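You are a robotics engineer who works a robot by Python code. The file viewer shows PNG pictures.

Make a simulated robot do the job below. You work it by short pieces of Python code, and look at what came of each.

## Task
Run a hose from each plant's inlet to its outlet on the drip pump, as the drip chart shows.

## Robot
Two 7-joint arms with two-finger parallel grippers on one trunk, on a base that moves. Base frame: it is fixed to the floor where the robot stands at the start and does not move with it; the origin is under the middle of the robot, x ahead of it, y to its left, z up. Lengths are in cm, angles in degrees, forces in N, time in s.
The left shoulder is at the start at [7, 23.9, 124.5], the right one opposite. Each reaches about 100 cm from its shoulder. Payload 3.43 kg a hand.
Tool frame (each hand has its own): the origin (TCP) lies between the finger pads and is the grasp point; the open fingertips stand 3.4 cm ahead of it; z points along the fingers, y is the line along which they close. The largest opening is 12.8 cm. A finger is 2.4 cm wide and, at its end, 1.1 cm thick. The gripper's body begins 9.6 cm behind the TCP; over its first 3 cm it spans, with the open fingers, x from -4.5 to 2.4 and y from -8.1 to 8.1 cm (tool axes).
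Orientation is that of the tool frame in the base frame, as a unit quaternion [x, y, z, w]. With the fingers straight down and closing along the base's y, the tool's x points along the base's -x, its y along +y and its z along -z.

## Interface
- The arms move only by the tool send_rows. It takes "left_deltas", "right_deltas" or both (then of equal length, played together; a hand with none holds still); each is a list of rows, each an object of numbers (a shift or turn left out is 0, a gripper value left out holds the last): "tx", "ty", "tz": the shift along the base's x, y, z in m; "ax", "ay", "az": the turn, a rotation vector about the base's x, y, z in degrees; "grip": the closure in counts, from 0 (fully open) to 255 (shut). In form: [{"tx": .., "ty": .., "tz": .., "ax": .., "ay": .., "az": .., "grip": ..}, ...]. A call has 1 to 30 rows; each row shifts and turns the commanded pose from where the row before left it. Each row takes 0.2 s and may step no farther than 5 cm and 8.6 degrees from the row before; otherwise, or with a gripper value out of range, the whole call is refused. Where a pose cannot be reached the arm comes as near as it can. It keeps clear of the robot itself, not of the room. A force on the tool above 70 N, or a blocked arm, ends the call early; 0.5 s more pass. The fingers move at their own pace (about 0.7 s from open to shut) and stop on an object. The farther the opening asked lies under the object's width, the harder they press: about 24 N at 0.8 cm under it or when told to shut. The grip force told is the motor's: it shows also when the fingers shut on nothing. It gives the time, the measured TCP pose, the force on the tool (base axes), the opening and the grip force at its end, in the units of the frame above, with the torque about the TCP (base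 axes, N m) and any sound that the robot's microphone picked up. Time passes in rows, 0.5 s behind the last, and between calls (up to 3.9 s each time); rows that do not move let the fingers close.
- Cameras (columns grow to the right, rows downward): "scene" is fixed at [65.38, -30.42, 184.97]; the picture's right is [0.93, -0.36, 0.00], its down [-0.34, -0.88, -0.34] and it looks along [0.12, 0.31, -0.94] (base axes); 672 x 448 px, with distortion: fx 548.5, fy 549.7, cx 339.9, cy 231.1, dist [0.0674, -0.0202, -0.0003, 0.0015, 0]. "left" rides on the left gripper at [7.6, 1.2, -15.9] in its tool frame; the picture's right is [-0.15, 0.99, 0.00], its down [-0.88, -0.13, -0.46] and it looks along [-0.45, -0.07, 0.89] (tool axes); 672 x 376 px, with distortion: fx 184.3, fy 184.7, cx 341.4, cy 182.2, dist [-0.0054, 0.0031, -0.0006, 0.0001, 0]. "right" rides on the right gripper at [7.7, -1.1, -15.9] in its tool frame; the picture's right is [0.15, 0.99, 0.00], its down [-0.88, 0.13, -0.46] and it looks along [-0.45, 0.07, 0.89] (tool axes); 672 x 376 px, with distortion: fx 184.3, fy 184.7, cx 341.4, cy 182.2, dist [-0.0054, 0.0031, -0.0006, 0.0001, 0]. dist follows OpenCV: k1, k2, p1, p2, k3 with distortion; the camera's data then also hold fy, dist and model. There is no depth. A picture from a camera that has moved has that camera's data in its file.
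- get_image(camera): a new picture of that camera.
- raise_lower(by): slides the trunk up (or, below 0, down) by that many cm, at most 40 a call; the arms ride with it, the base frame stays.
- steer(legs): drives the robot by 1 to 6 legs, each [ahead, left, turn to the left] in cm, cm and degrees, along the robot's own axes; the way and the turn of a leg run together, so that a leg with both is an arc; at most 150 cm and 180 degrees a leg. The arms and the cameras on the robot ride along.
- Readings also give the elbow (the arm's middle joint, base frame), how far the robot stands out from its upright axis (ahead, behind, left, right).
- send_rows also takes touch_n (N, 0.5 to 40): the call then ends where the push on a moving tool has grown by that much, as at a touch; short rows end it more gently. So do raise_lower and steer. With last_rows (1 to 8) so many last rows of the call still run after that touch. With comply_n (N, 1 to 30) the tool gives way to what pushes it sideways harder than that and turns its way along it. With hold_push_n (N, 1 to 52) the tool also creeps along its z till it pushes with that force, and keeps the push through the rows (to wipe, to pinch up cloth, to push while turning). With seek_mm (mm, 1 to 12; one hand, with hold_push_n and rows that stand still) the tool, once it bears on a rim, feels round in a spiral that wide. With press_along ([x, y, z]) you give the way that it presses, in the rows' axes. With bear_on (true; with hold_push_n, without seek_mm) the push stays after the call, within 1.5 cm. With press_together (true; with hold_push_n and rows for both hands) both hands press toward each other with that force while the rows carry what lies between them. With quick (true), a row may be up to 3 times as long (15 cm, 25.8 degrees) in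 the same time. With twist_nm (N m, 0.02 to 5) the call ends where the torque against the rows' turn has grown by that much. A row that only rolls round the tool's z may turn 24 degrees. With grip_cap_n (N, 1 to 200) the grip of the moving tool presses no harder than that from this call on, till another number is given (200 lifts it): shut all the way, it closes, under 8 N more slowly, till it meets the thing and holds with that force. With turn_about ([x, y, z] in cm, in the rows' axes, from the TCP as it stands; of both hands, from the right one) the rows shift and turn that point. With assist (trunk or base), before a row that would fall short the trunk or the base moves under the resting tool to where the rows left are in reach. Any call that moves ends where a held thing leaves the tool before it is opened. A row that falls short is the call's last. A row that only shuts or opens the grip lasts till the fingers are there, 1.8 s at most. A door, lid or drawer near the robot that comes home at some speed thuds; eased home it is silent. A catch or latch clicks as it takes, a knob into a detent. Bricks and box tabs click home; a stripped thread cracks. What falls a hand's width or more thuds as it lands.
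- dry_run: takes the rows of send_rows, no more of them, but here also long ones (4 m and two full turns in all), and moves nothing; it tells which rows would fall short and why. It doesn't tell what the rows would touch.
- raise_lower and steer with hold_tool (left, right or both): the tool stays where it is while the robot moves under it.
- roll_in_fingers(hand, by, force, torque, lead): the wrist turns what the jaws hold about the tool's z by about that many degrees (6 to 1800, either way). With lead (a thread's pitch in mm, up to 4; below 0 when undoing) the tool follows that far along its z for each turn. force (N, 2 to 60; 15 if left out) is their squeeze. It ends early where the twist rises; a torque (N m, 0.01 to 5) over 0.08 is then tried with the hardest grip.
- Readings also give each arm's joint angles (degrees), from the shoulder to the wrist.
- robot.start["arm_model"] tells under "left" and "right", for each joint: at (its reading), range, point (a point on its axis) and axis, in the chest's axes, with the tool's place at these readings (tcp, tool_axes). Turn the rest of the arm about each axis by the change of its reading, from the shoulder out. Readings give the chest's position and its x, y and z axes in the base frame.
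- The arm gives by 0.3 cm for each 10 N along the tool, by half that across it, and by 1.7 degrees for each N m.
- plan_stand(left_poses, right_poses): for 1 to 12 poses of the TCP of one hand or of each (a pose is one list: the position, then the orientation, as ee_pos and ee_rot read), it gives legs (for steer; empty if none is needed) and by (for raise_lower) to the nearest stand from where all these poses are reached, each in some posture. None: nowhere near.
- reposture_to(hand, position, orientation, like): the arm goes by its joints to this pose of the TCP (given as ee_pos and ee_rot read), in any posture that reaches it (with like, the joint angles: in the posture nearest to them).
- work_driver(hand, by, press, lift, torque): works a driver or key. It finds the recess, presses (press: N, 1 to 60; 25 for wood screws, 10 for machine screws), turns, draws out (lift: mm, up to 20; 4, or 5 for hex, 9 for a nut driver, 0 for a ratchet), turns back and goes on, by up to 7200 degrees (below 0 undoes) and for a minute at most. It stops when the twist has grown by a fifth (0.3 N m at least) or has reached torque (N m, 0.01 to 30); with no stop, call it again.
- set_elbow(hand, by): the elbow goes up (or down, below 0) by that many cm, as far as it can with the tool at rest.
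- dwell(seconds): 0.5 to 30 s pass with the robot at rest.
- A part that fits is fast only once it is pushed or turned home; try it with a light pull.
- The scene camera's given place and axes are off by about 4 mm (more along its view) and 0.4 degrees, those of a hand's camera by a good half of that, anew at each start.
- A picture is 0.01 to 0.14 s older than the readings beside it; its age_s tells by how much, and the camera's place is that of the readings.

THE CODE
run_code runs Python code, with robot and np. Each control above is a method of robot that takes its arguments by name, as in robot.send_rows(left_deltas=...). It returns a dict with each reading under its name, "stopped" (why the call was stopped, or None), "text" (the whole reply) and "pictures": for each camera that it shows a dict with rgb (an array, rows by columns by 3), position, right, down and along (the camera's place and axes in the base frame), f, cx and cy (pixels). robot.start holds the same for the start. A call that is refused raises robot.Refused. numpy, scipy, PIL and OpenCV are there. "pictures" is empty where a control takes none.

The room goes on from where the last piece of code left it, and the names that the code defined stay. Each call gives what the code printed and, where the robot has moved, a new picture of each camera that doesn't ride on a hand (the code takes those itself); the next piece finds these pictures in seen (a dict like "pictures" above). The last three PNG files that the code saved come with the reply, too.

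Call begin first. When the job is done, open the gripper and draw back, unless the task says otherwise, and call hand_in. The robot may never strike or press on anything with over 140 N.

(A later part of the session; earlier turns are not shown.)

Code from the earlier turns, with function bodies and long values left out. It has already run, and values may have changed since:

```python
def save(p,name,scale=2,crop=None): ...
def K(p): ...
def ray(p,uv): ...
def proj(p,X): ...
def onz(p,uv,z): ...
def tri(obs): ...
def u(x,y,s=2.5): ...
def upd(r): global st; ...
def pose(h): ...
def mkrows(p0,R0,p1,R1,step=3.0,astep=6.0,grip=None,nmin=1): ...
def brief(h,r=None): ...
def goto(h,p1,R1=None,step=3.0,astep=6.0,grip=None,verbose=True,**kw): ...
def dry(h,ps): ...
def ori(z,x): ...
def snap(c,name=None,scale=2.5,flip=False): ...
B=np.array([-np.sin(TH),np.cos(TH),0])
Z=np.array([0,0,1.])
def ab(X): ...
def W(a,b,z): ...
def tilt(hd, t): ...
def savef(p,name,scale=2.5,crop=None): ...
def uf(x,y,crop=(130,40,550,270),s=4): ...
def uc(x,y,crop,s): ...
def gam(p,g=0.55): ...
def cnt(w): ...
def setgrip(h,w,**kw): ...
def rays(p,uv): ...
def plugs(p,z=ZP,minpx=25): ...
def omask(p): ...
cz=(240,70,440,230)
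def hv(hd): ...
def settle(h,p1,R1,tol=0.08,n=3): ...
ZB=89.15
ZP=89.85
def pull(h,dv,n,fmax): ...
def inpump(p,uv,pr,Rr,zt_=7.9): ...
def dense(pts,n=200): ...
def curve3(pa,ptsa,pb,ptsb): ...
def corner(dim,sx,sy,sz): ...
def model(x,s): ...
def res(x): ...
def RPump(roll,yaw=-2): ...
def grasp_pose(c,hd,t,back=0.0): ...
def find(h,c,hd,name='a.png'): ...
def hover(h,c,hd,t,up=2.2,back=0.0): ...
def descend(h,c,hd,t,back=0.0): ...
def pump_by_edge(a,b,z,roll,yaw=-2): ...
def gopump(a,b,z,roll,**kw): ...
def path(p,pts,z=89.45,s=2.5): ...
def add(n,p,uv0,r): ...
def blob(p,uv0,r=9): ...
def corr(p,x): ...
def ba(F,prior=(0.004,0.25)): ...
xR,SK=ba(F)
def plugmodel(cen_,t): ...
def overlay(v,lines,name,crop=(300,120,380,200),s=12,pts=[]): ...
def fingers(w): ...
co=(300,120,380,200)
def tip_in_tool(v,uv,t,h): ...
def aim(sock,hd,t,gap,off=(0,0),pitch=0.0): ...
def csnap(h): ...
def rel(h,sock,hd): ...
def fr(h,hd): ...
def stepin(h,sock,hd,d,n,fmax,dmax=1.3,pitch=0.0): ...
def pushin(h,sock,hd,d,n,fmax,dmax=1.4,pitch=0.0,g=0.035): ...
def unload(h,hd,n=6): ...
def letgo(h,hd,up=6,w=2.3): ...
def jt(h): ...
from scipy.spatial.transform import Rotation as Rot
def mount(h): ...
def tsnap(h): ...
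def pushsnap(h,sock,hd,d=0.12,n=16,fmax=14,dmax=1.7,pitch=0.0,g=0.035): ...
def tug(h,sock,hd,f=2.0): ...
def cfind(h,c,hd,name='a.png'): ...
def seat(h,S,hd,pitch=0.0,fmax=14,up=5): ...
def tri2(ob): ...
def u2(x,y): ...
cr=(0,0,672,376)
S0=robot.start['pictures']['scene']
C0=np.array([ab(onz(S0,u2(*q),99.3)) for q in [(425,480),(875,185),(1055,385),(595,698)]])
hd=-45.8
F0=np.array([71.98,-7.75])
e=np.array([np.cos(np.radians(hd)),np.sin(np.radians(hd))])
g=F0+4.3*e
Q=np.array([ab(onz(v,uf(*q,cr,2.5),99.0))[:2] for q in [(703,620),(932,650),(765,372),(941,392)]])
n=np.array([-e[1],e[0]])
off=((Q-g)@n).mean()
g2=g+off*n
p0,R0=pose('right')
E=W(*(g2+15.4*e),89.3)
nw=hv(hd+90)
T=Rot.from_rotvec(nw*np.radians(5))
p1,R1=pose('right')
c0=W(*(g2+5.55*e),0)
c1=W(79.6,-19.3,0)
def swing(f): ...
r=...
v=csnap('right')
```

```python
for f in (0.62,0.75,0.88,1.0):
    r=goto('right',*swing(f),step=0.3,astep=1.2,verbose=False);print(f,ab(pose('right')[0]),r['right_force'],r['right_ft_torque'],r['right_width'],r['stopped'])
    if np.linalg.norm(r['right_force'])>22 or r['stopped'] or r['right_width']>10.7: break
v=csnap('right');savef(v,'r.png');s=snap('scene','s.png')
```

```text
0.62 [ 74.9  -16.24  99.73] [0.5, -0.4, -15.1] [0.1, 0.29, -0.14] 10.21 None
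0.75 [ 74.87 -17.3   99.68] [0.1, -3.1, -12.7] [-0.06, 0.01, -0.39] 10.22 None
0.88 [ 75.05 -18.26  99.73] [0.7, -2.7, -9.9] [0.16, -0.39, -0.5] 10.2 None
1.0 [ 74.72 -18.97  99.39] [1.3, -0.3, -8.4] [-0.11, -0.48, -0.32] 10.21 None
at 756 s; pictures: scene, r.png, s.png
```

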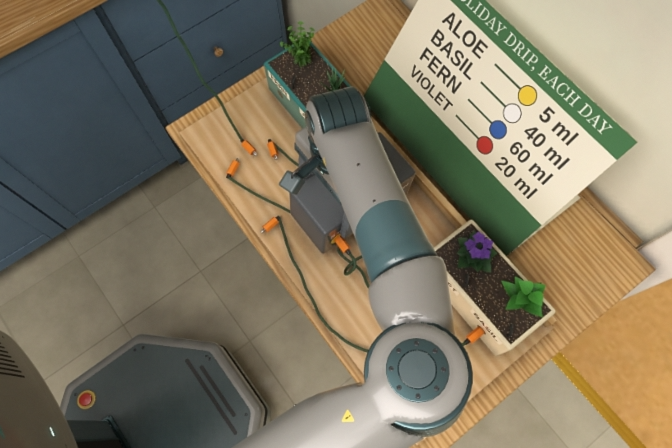

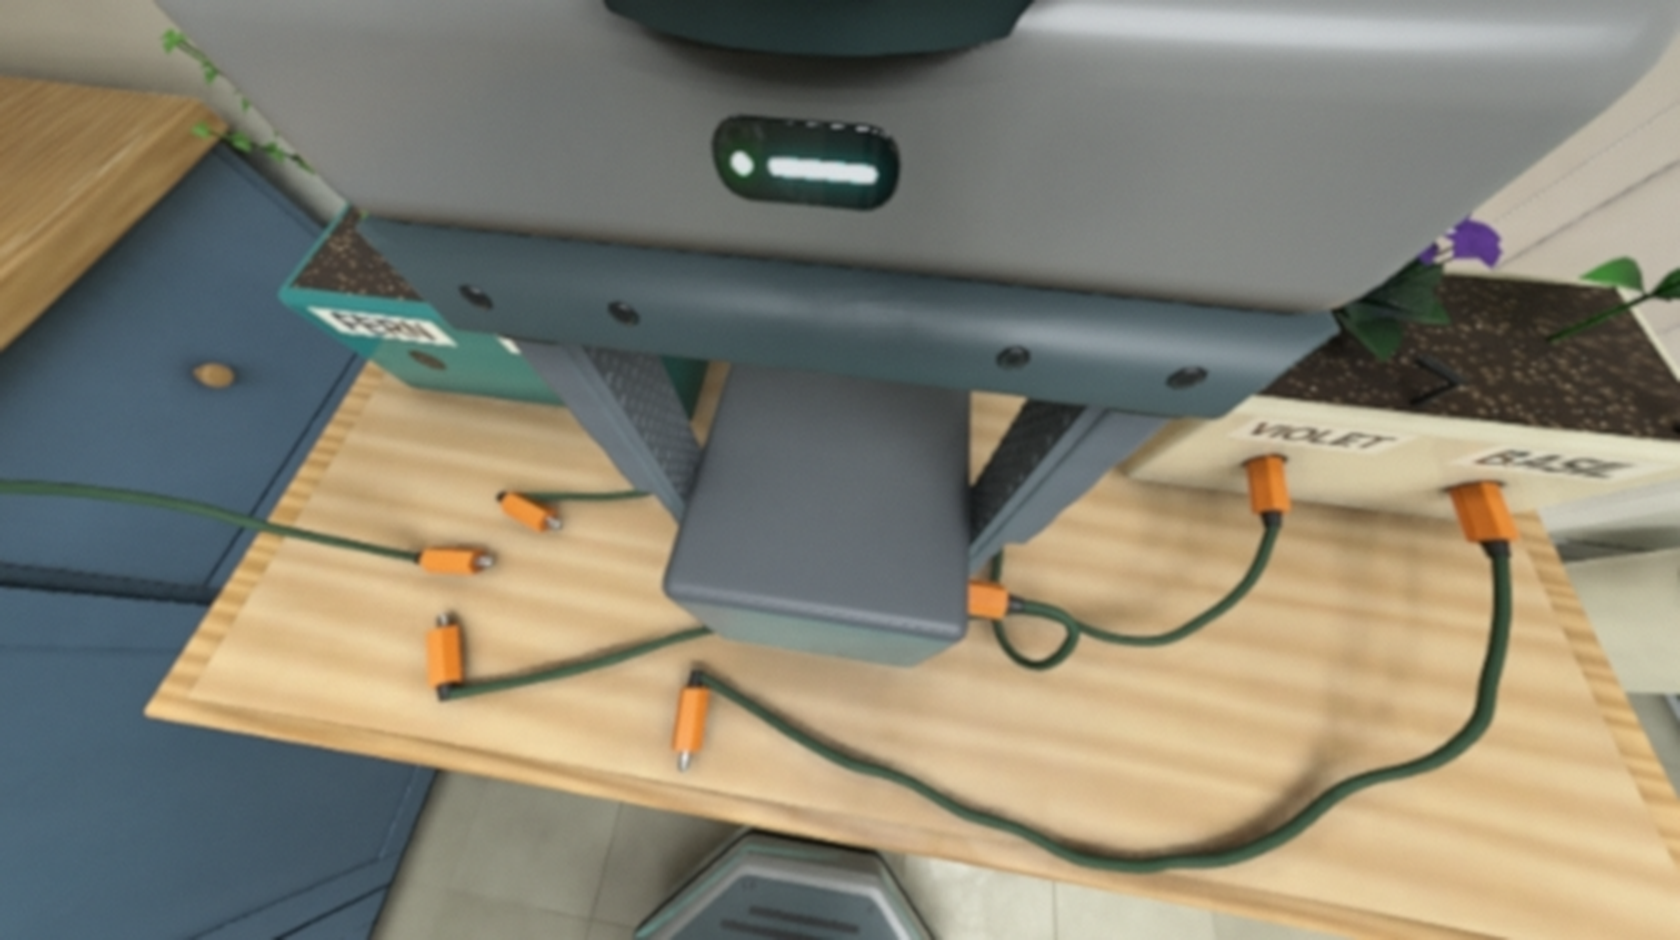

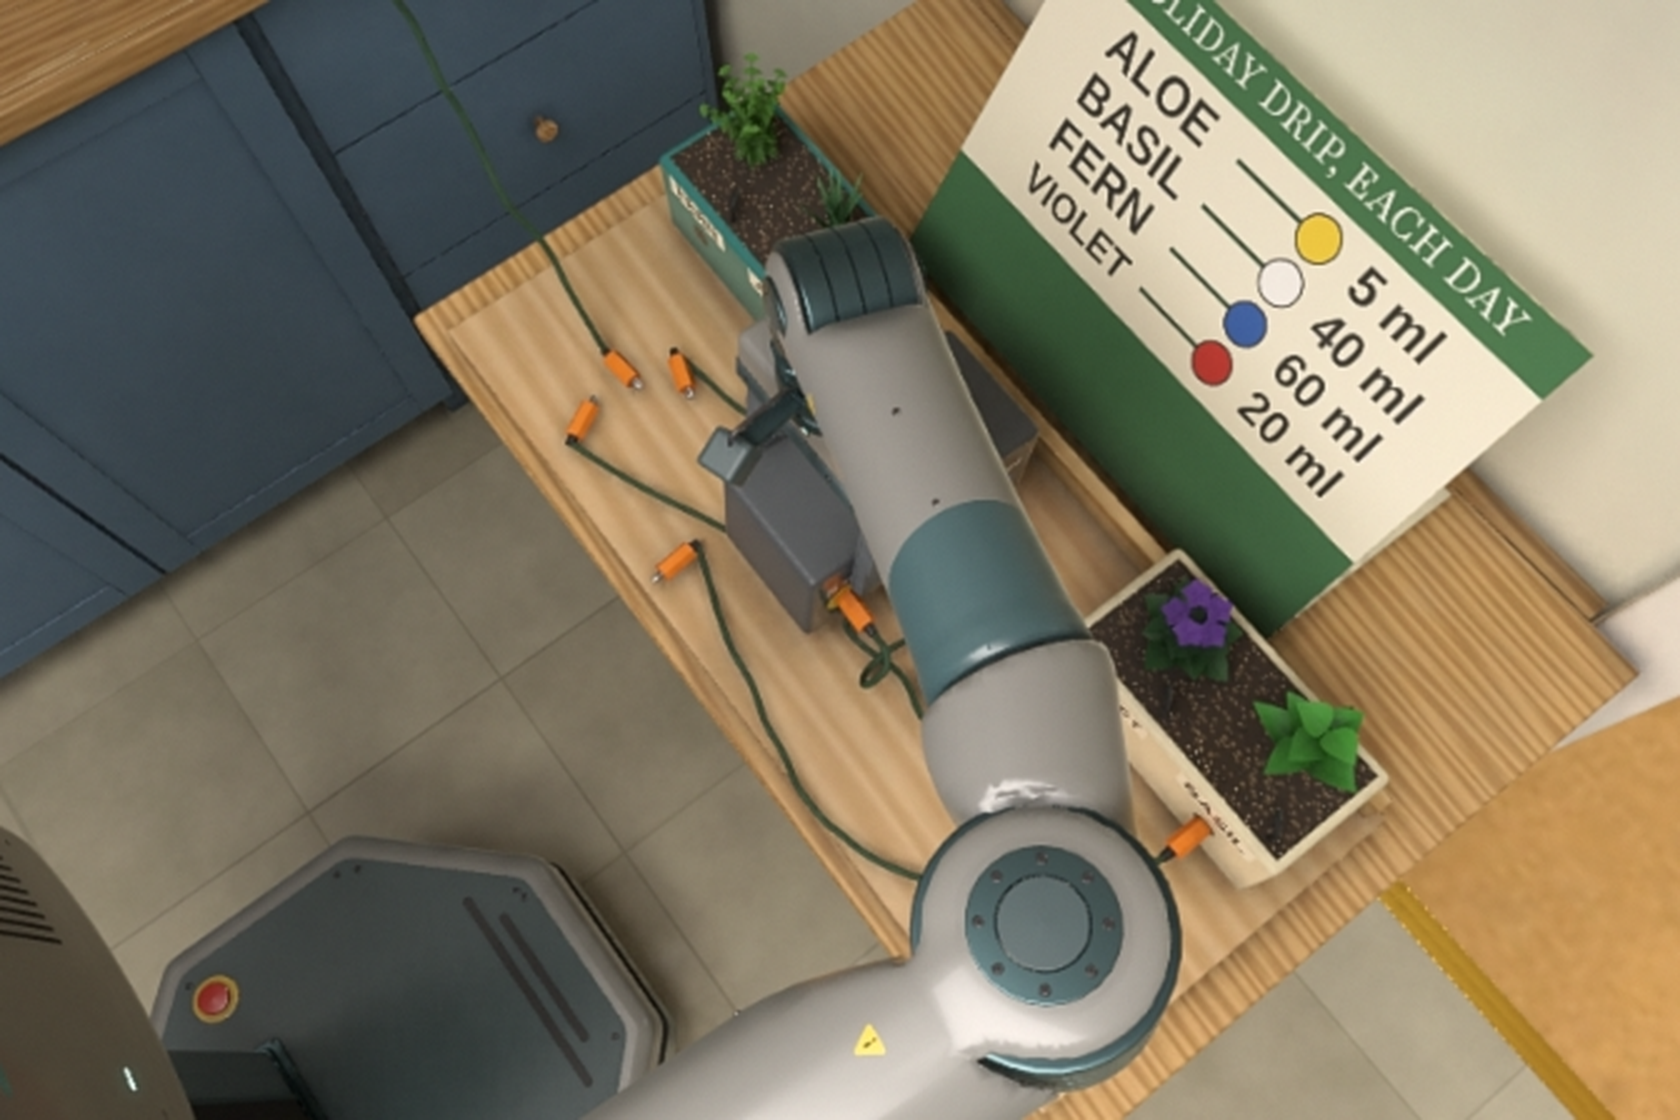

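```python
pe,Re=swing(1.0);Tz=Rot.from_rotvec(Z*np.radians(44.3))
pf=c1+Tz.apply(p0-c0);Rf=Tz*R0
pc,Rc=pose('right')
from scipy.spatial.transform import Slerp
sl=Slerp([0,1],Rot.concatenate([Rc,Rf]))
for f in (0.25,0.5,0.7,0.85,1.0):
    r=goto('right',pc+(pf-pc)*f,sl(f),step=0.2,astep=0.8,verbose=False);print(f,ab(pose('right')[0]),r['right_force'],r['right_ft_torque'],r['right_width'])
    if r['right_force'][2]>-1.5: break
```

```text
0.25 [ 74.5  -19.02  99.15] [0.9, 0.1, -9.6] [0.33, -0.08, -0.26] 10.22
0.5 [ 74.46 -19.14  98.98] [1.0, 1.7, -8.1] [0.12, 0.44, 0.03] 10.22
0.7 [ 74.21 -19.17  98.91] [1.0, 4.1, -5.0] [0.26, 0.52, 0.28] 10.21
0.85 [ 74.18 -19.16  98.88] [2.3, 4.9, 4.0] [0.3, 0.57, 0.51] 10.24
at 760 s; pictures: scene
```

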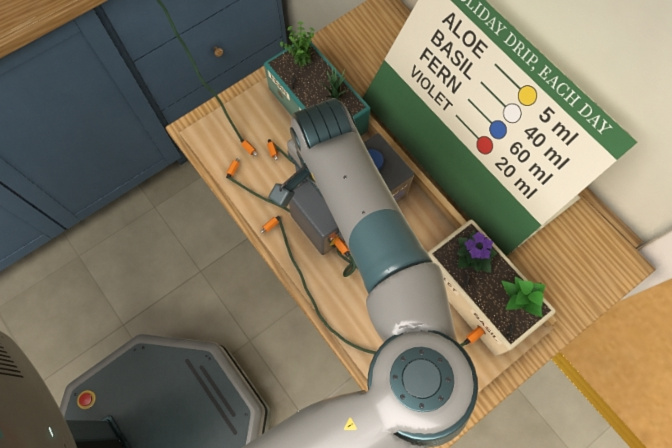

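```python
setgrip('right',10.6);setgrip('right',12.5)
p,Rr=pose('right');r=goto('right',p+9*Z,Rr,step=0.6,touch_n=3)
if not r['stopped']:
    goto('right',W(73,-33,112),tilt(-100,8),step=2,astep=7,verbose=False)
    goto('right',W(76,-34,108),tilt(-268,8),step=2,astep=7,verbose=False)
    goto('right',W(79,-33,105),tilt(-268,26),step=1,astep=5,touch_n=4)
    V1=csnap('right');savef(V1,'r1.png',4,(130,40,550,270))
    goto('right',W(85,-31,105),tilt(-268,8),step=1,astep=5,touch_n=4)
    V2=csnap('right');savef(V2,'r2.png',4,(130,40,550,270))
    goto('right',W(72,-31,105),tilt(-280,10),step=1.2,astep=5,touch_n=4)
    V3=csnap('right');savef(V3,'r3.png',4,(130,40,550,270))
```

```text
right pos [76.55  3.38 98.94] F [1.4, 0.4, -0.3] w 10.62 gf 0.1 J [95.3, 13.0, -100.3, 88.9, -84.2, 80.7, -104.5] stopped None
right pos [76.53  3.43 99.03] F [0.8, -0.7, 0.5] w 12.56 gf 0.1 J [95.3, 12.9, -100.2, 88.8, -84.0, 80.8, -104.6] stopped None
right pos [ 76.43   3.27 107.21] F [-0.2, 0.7, 0.0] w 12.56 gf 0.1 J [101.5, 13.1, -96.5, 88.9, -79.3, 86.8, -103.4] stopped None
   err [-0.1  -0.16 -0.82] 1.82
right pos [ 85.42  -8.59 104.97] F [0.1, 0.5, 0.9] w 12.56 gf 0.1 J [109.3, 34.1, -118.7, 89.7, -52.3, 55.4, 127.3] stopped None
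   err [ 0.22 -0.13 -0.03] 0.26
right pos [ 90.15  -4.82 104.93] F [0.7, -0.4, 0.3] w 12.56 gf 0.1 J [110.7, 18.5, -123.3, 73.4, -55.7, 66.4, 130.0] stopped None
   err [-0.2  -0.03 -0.07] 0.49
right pos [ 78.07  -8.6  104.97] F [-0.8, 0.1, 0.2] w 12.56 gf 0.0 J [121.7, 25.8, -129.7, 105.4, -62.5, 51.8, 161.0] stopped None
   err [ 0.15 -0.01 -0.03] 0.19
at 787 s; pictures: scene, r1.png, r2.png, r3.png
```

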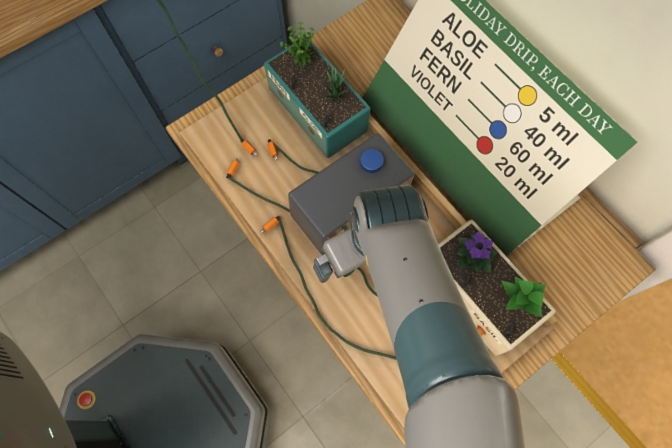

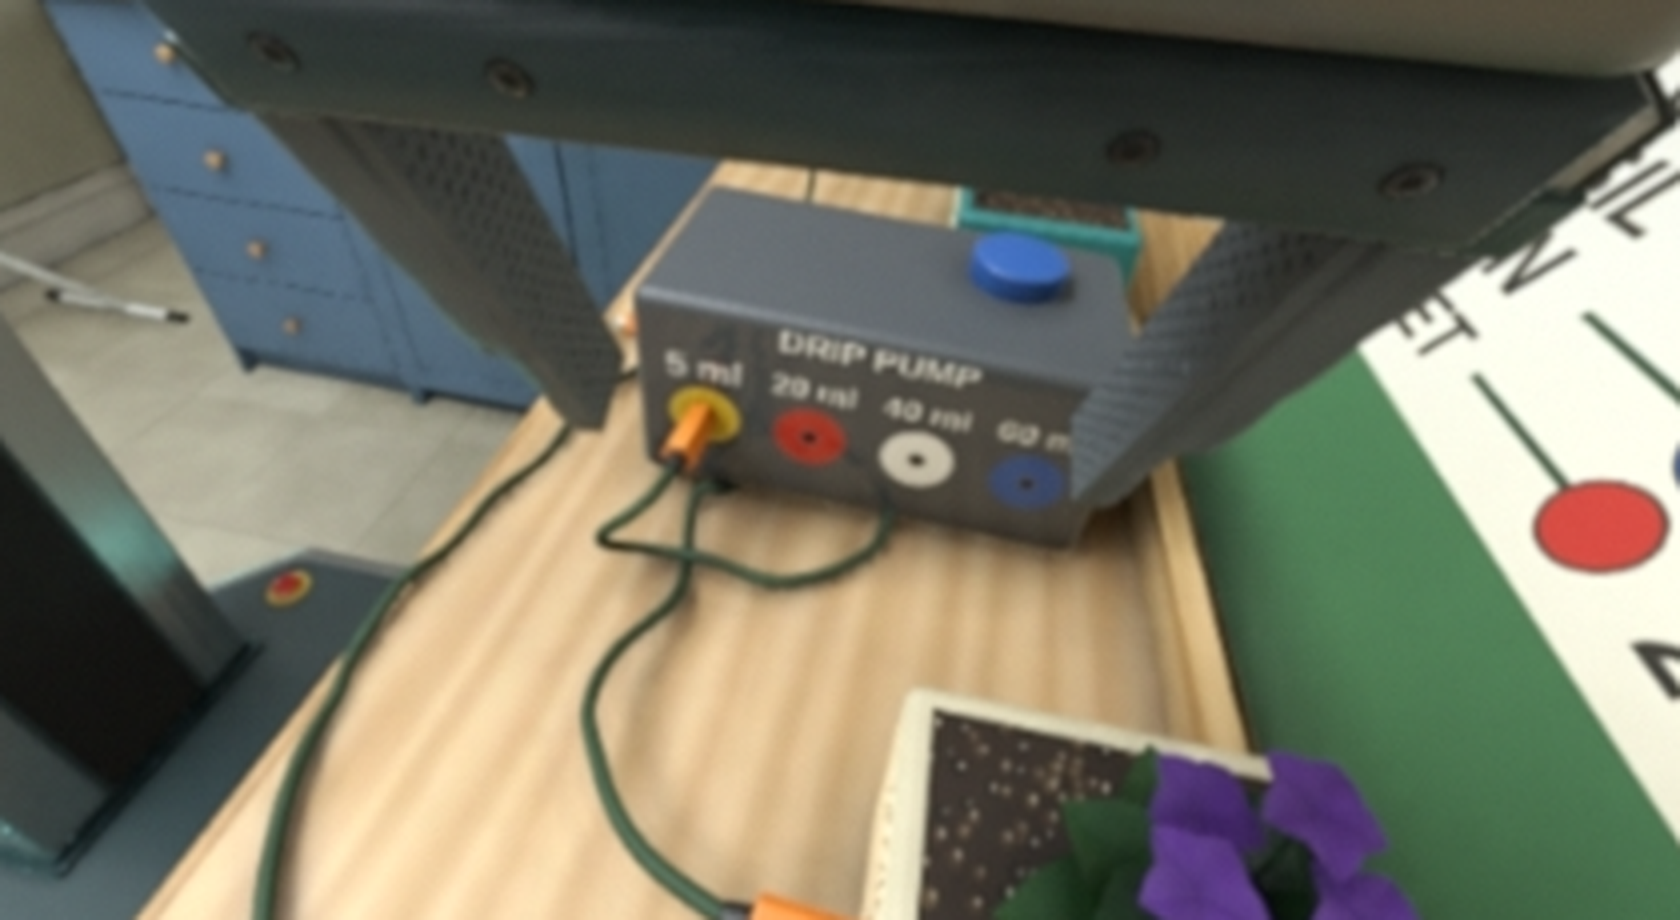

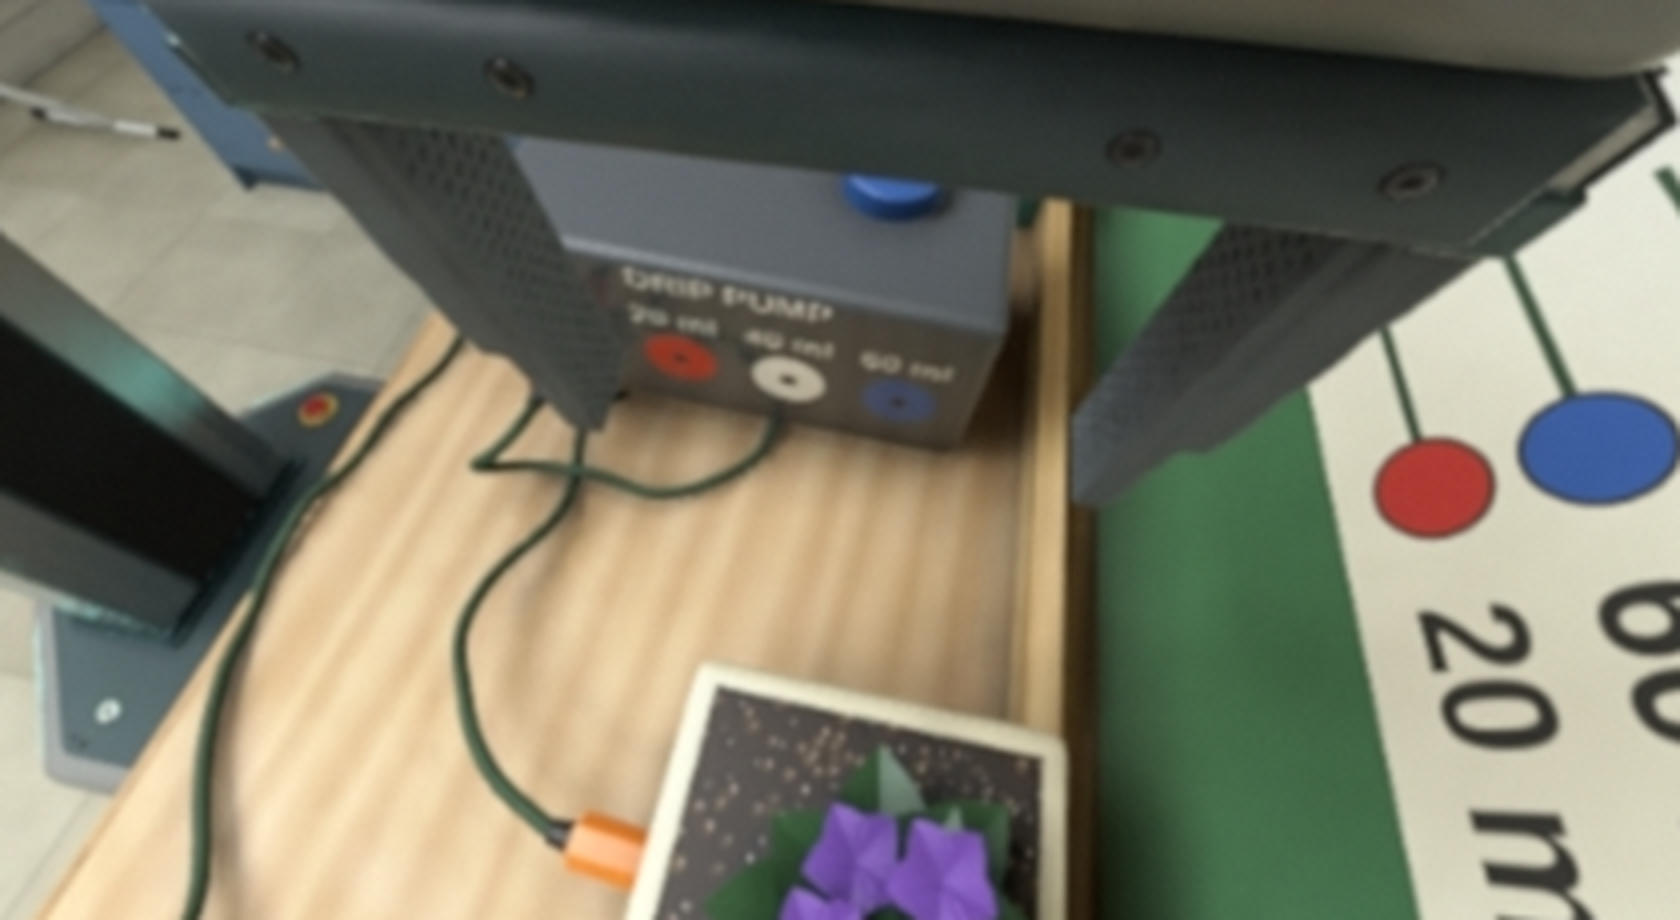

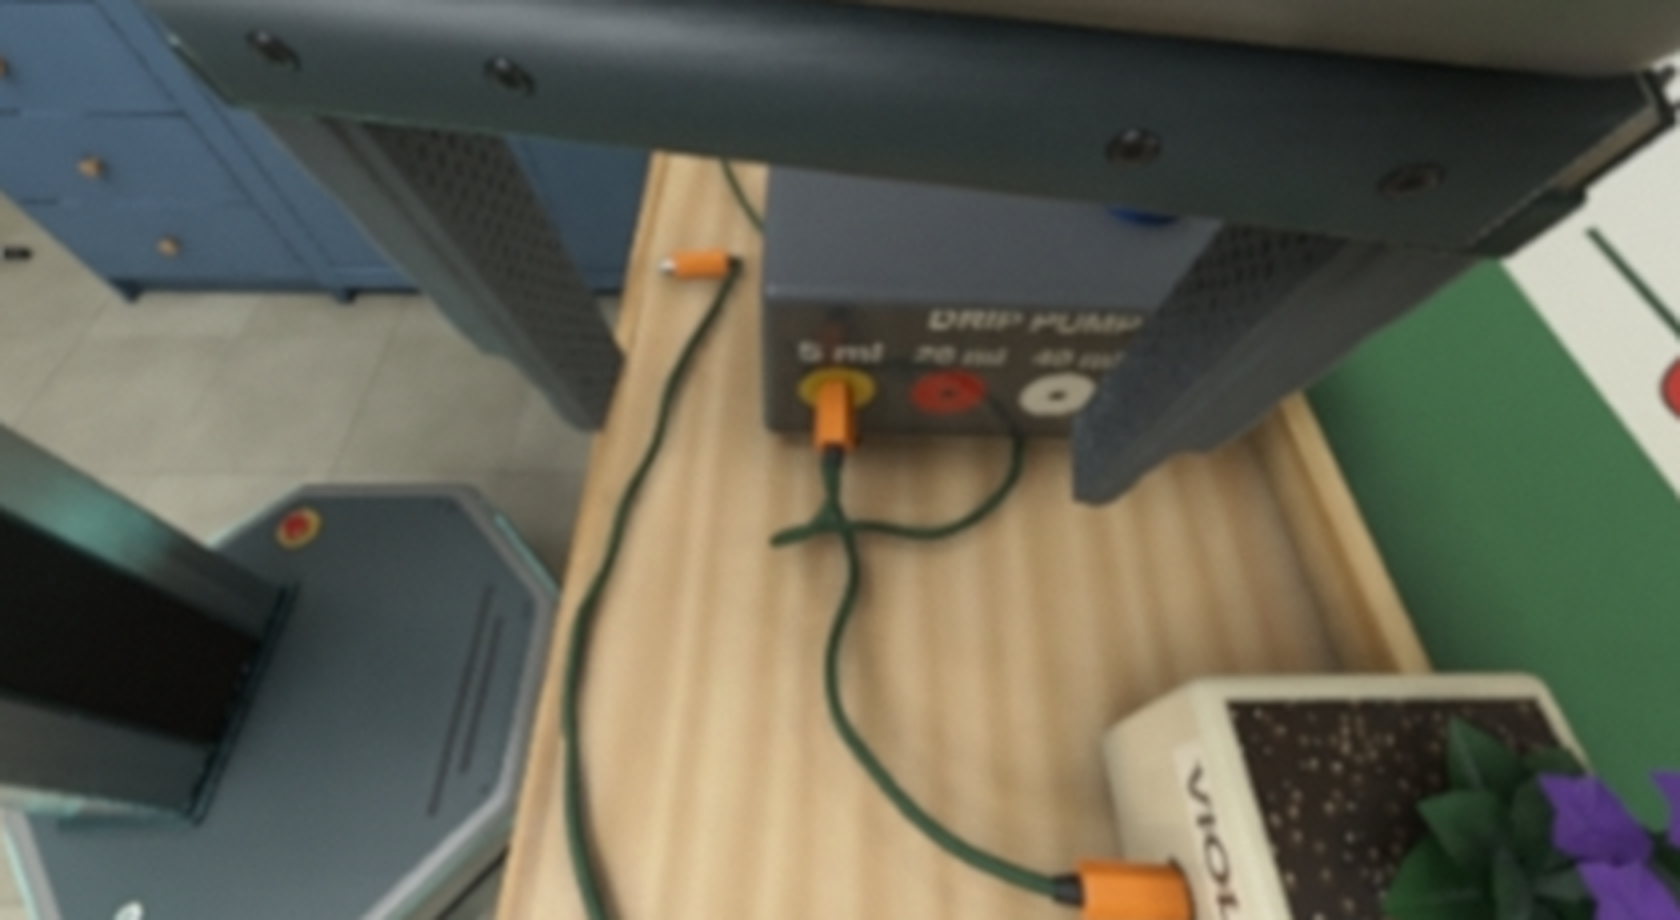

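```python
obs={'red':[(V1,(809,437)),(V2,(680,358)),(V3,(947,393))],
'white':[(V1,(917,460)),(V2,(789,380)),(V3,(1057,396))],
'blue':[(V1,(1026,484)),(V2,(898,402))]}
for k,ob in obs.items():
    X,e_=tri2([(v_,uf(*q)) for v_,q in ob]);SK[k]=X;print(k,ab(X),e_)
for nm,ob in {'top front right':[(V1,(640,292)),(V3,(768,290))],'bottom front right':[(V1,(650,458)),(V3,(770,428))],'bottom rear right':[(V1,(1070,547)),(V2,(950,450))],'top rear right':[(V2,(1003,330)),(seen['scene'],None)]}.items():
    if ob[1][1]: X,e_=tri2([(v_,uf(*q)) for v_,q in ob]);print(nm,ab(X),e_)
for q in [(660,268),(700,266),(738,263)]: print('L1',ab(onz(V3,uf(*q),ZP)))
for q in [(700,335),(672,390),(640,480),(600,580),(572,690)]: print('h1',ab(onz(V3,uf(*q),ZB+.3)))
for q in [(724,162),(760,225)]: print('h2',ab(onz(V3,uf(*q),ZB+.3)))
```

```text
red [ 77.02 -24.18  93.83] [0.1, 0.07, 0.08]
white [ 81.69 -24.23  93.59] [0.11, 0.08, 0.09]
blue [ 86.31 -24.19  93.29] [0.08, 0.08]
top front right [ 69.88 -23.74  99.71] [0.02, 0.02]
bottom front right [ 69.57 -23.9   90.63] [0.02, 0.02]
bottom rear right [ 88.99 -24.12  89.85] [0.05, 0.05]
L1 [ 63.41 -13.43  89.85]
L1 [ 65.54 -13.3   89.85]
L1 [ 67.57 -13.1   89.85]
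h1 [ 65.83 -17.71  89.45]
h1 [ 64.75 -21.04  89.45]
h1 [ 63.82 -25.78  89.45]
h1 [ 62.76 -30.23  89.45]
h1 [ 62.38 -34.35  89.45]
h2 [66.26 -4.16 89.45]
h2 [68.64 -9.74 89.45]
at 787 s; pictures: none, as the robot has not moved
```

```python
def hover2(h,c,hd,t,up=2.2,back=0.0,zs=107):
    p,Rg=grasp_pose(c,hd,t,back);q,Rq=pose(h)
    if q[2]<zs-0.3: goto(h,np.array([q[0],q[1],zs]),Rq,step=1.5,verbose=False)
    goto(h,np.array([p[0],p[1],zs]),Rg,step=2,astep=7,verbose=False)
    r=goto(h,p+up*Z,Rg,step=0.5,touch_n=3,verbose=False)
    if r['stopped']: print('STOPPED',r['stopped']);return False
    settle(h,p+up*Z,Rg);return True
setgrip('right',2.2)
goto('right',W(70,-29,108),tilt(-225,8),step=2,astep=7,verbose=False)
if hover2('right',(65.5,-13.3),-175.5,8,up=2.2,back=-0.3):
    c,hd=cfind('right',(65.5,-13.3),-175.5)
```

```text
right pos [ 78.05  -8.58 105.  ] F [0.0, -0.1, -0.3] w 2.27 gf 0.0 J [121.8, 25.6, -129.8, 105.5, -62.6, 51.8, 161.3] stopped None
settled [ 65.65 -13.57  94.99] err [ 0.12 -0.25  0.03] 0.71
plug [75.04 -1.13] ang 75.2 L 3.08 W 1.33 n 840 [214.18  15.88]
plug [71.82  2.17] ang 94.8 L 3.29 W 1.42 n 718 [182.13  53.23]
plug [66.93  0.22] ang 28.8 L 2.83 W 1.62 n 431 [214.83 113.44]
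plug [ 65.7  -13.26] ang 4.8 L 2.87 W 1.78 n 176 [338.39 150.59]
-> [ 65.7  -13.26] -175.2
at 799 s; pictures: scene, a.png
```

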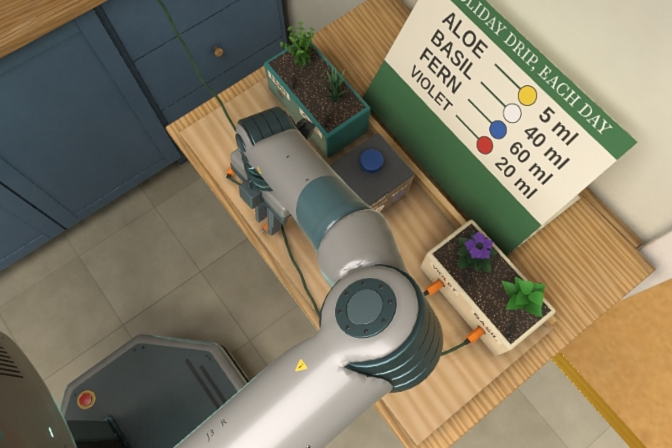

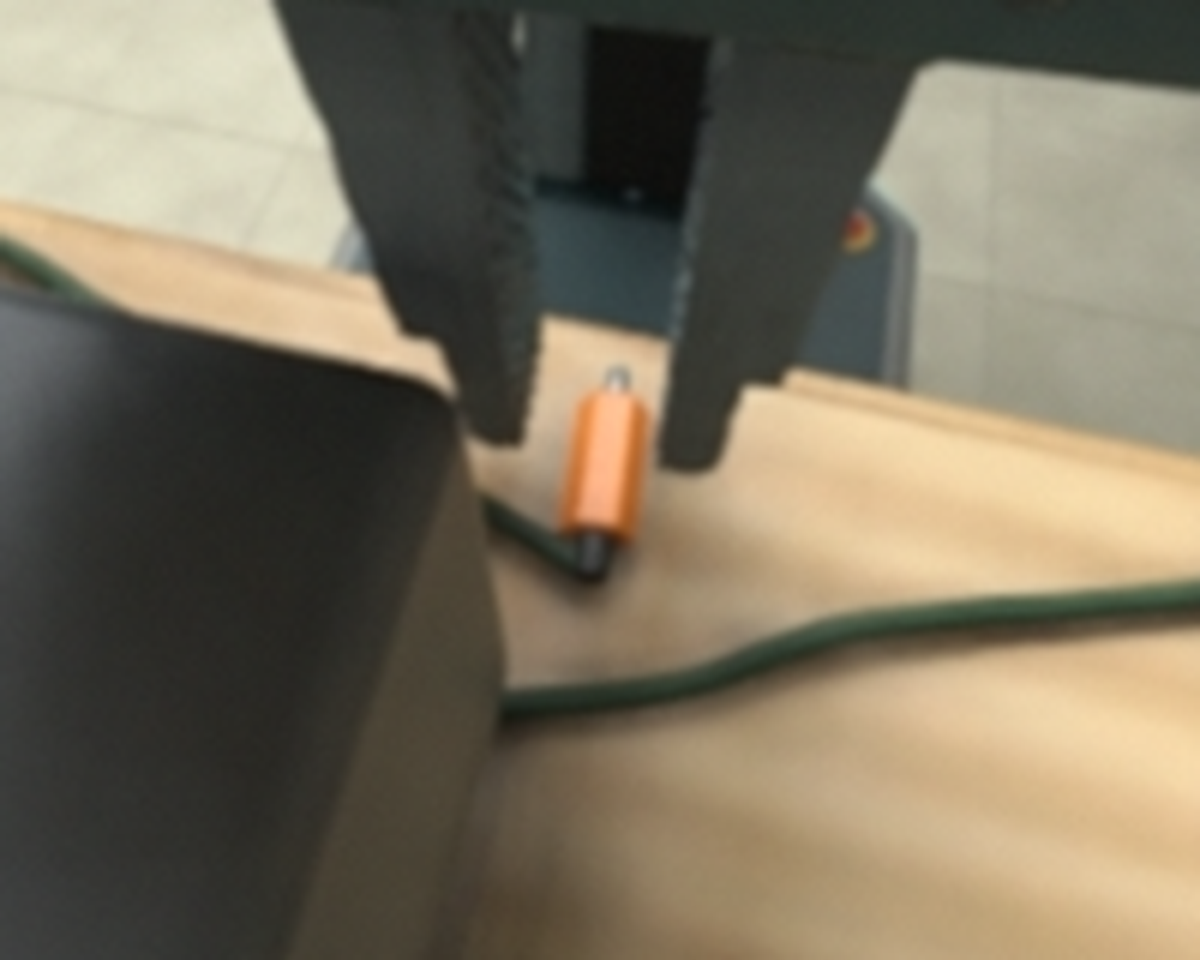

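```python
p,Rg=grasp_pose(c,hd,8,-0.25);settle('right',p+1.7*Z,Rg)
r=goto('right',p-0.5*Z,Rg,step=0.15,touch_n=3,verbose=False)
print('touch dz',pose('right')[0]-p,r['stopped'])
upd(robot.send_rows(right_deltas=[{'tz':0.0015}]))
m=-0.55*hv(hd);upd(robot.send_rows(right_deltas=[{'tx':m[0]/300,'ty':m[1]/300}]*3));brief('right')
vt=tsnap('right');savef(vt,'r.png',6,cz)
```

```text
settled [ 65.96 -13.25  94.64] err [0.1  0.02 0.18] 0.4
touch dz [0.07 0.03 0.36] stopped in row 13 (right hand): the force on the tool changed by as much as was asked; the commanded pose now lies on the row's line, as far along as the tool got
right pos [67.31  6.57 93.27] F [0.7, 0.1, -0.2] w 2.27 gf 0.1 J [99.8, 2.9, -115.3, 91.1, -71.5, 67.1, 74.9] stopped None
at 806 s; pictures: scene, r.png
```

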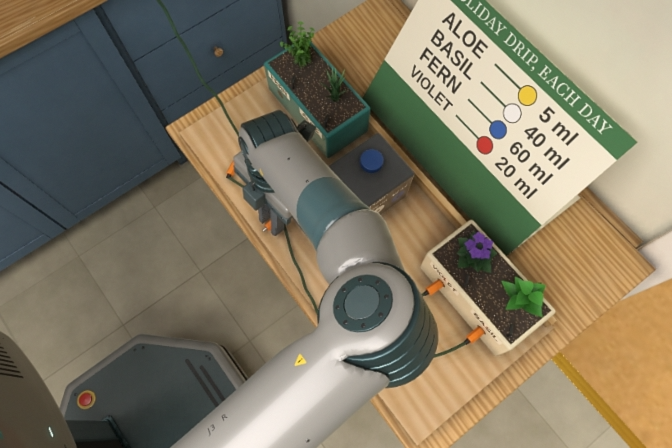

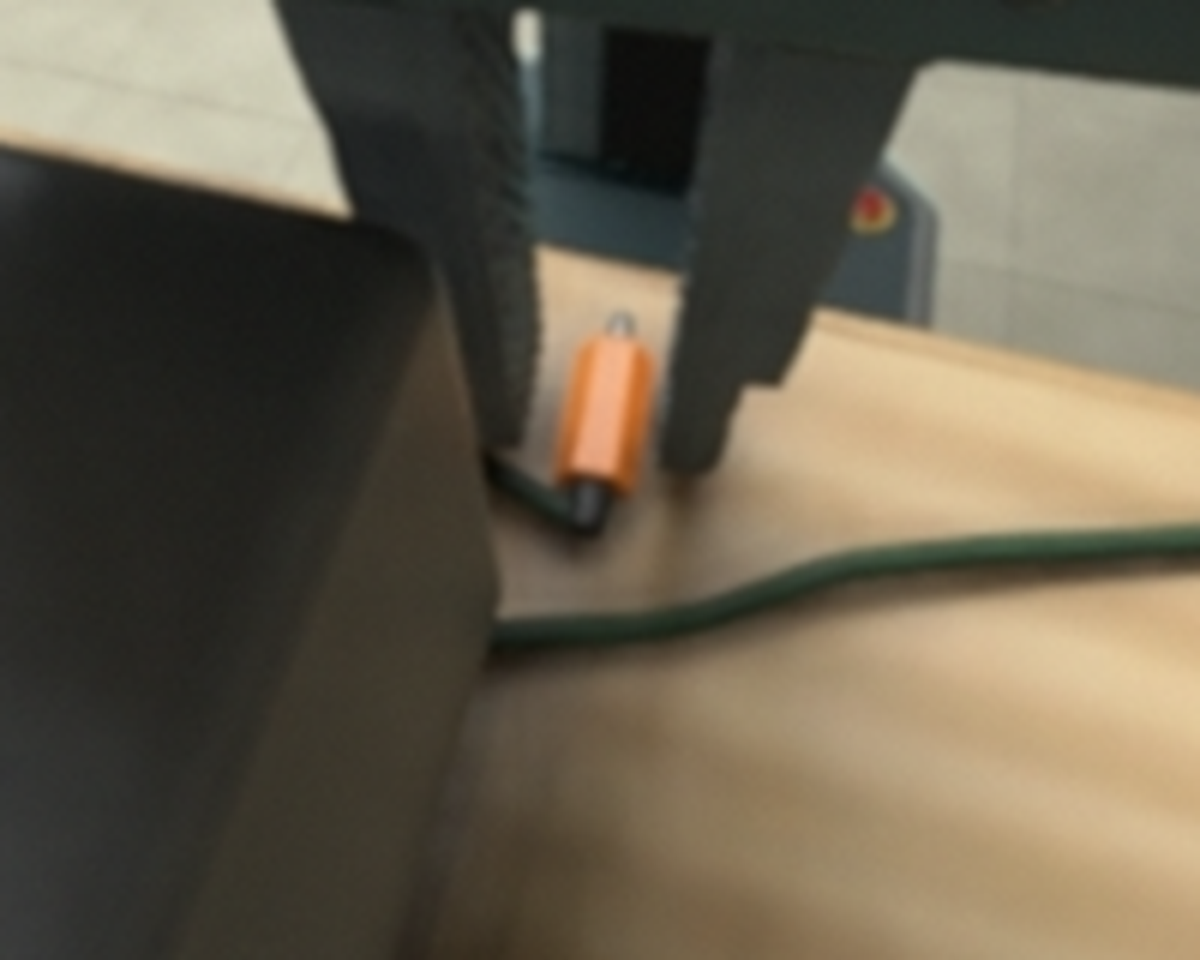

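```python
p,Rg=pose('right')
goto('right',p+0.4*Z,Rg,step=0.3,verbose=False)
goto('right',p+0.4*Z+1.05*hv(hd)+0.08*B,Rg,step=0.3,verbose=False)
r=goto('right',p-1.0*Z+1.05*hv(hd)+0.08*B,Rg,step=0.15,touch_n=3)
upd(robot.send_rows(right_deltas=[{'tz':0.0008}]))
vt=tsnap('right');savef(vt,'r0.png',6,cz)
if pose('right')[0][2]<92.95:
    setgrip('right',0)
    vt=tsnap('right');savef(vt,'r.png',6,cz)
```

```text
right pos [66.18  6.24 92.75] F [0.1, 0.3, 0.8] w 2.27 gf 0.1 J [99.7, 3.0, -115.6, 93.1, -72.5, 66.2, 76.8] stopped stopped in row 10 (right hand): the force on the tool changed by as much as was asked; the commanded pose now lies on the row's line, as far along as the tool got
   err [-0.13 -0.02  0.48] 0.0
right pos [66.36  6.28 92.85] F [-0.8, -0.6, 0.6] w 1.38 gf 23.9 J [99.8, 3.1, -115.6, 93.0, -72.3, 66.2, 77.2] stopped None
at 811 s; pictures: scene, r0.png, r.png
```

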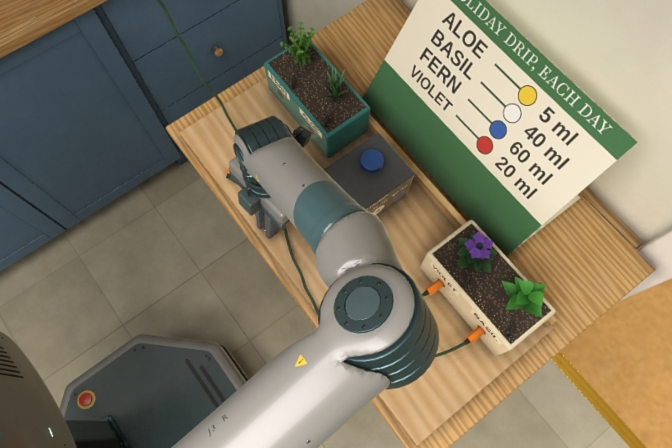

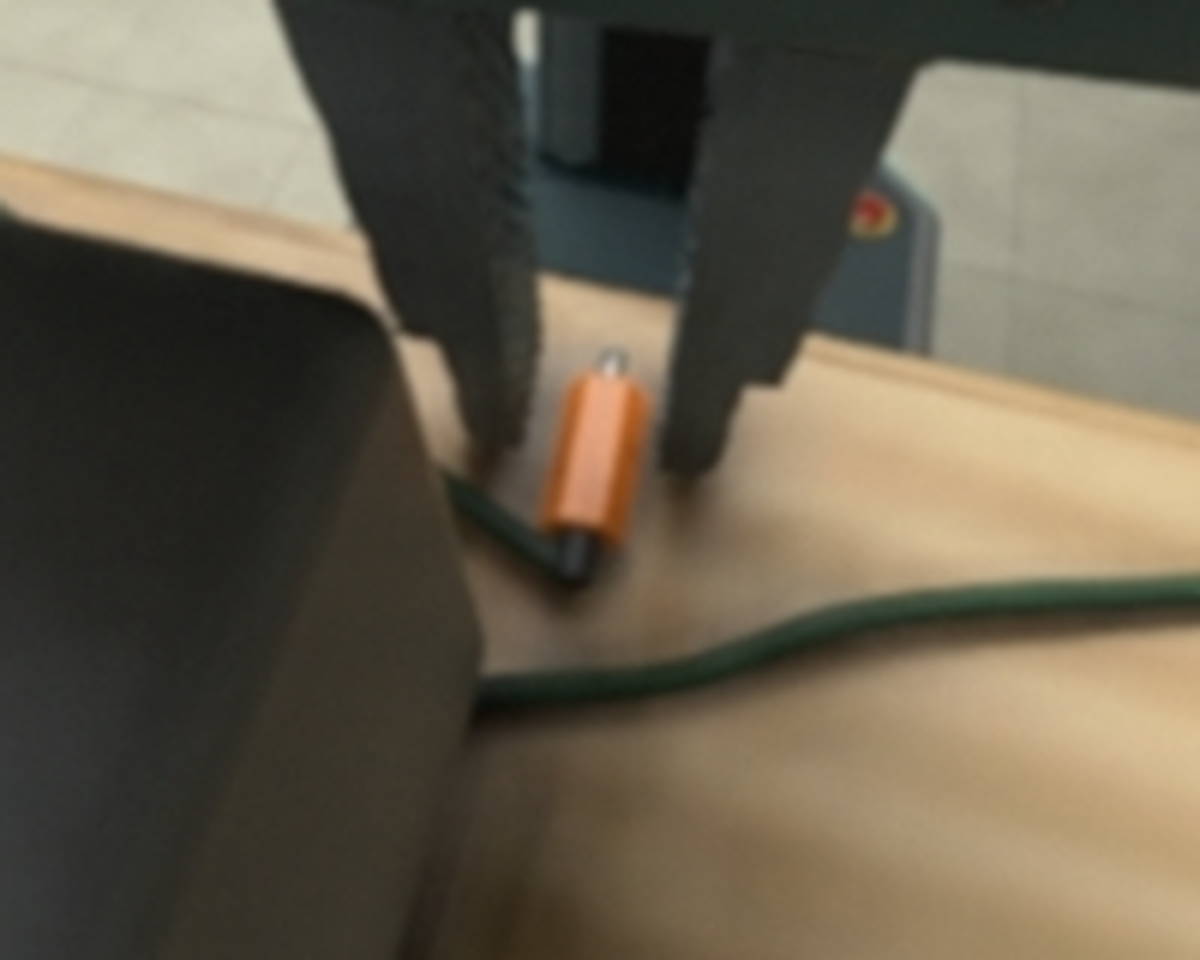

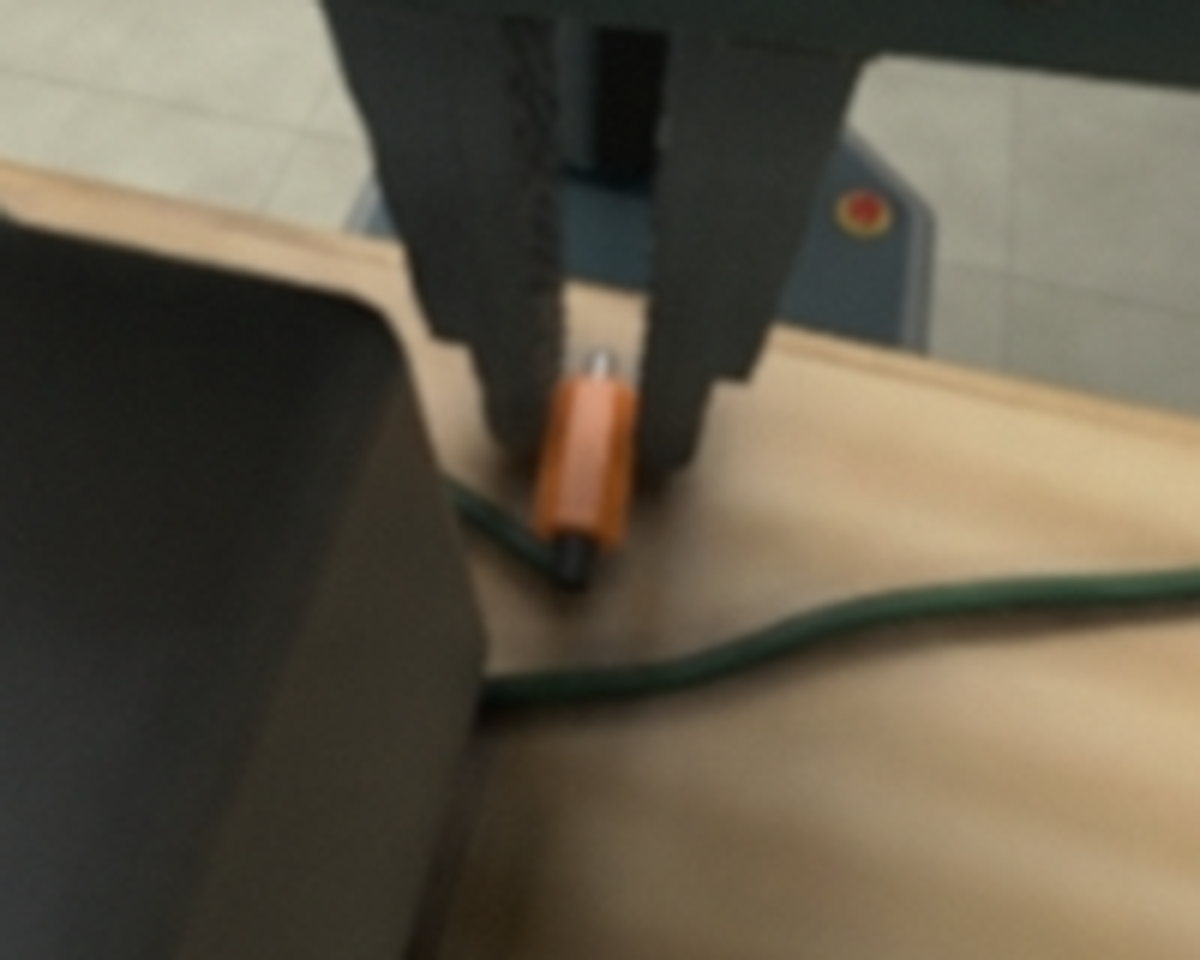

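```python
p,Rg=pose('right');goto('right',p+1.2*Z,Rg,step=0.4,verbose=False)
hd=-266
r=goto('right',W(65.1,-10.3,94.0),tilt(hd,8),step=0.3,astep=4,touch_n=4)
r=goto('right',W(65.1,-10.3,92.3),tilt(hd,8),step=0.15,touch_n=3)
upd(robot.send_rows(right_deltas=[{'tz':0.0015}]))
setgrip('right',1.9)
vt=tsnap('right');savef(vt,'r0.png',6,cz)
m=-1.15*hv(hd);upd(robot.send_rows(right_deltas=[{'tx':m[0]/500,'ty':m[1]/500}]*5,touch_n=3));brief('right')
vt=tsnap('right');savef(vt,'r.png',12,co)
```

```text
right pos [65.16  9.35 93.96] F [-0.3, -0.4, -0.2] w 1.38 gf 24.3 J [109.6, -0.9, -125.8, 99.6, -71.4, 44.8, 172.7] stopped None
   err [-0.11  0.17 -0.04] 0.6
right pos [65.16  9.19 92.87] F [-0.1, 1.6, 0.7] w 1.38 gf 24.1 J [110.3, -2.2, -128.6, 99.7, -70.8, 41.7, 173.1] stopped stopped in row 11 (right hand): the force on the tool changed by as much as was asked; the commanded pose now lies on the row's line, as far along as the tool got
   err [-0.11  0.01  0.57] 0.18
right pos [65.32  9.16 93.13] F [-0.4, -0.3, 0.7] w 1.86 gf 0.0 J [110.4, -2.1, -128.3, 99.6, -70.5, 42.1, 172.7] stopped None
right pos [65.54  8.17 93.06] F [0.1, -0.3, 0.3] w 1.86 gf 0.0 J [110.7, -1.0, -129.0, 100.9, -71.2, 41.5, 172.8] stopped None
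at 823 s; pictures: scene, r0.png, r.png
```

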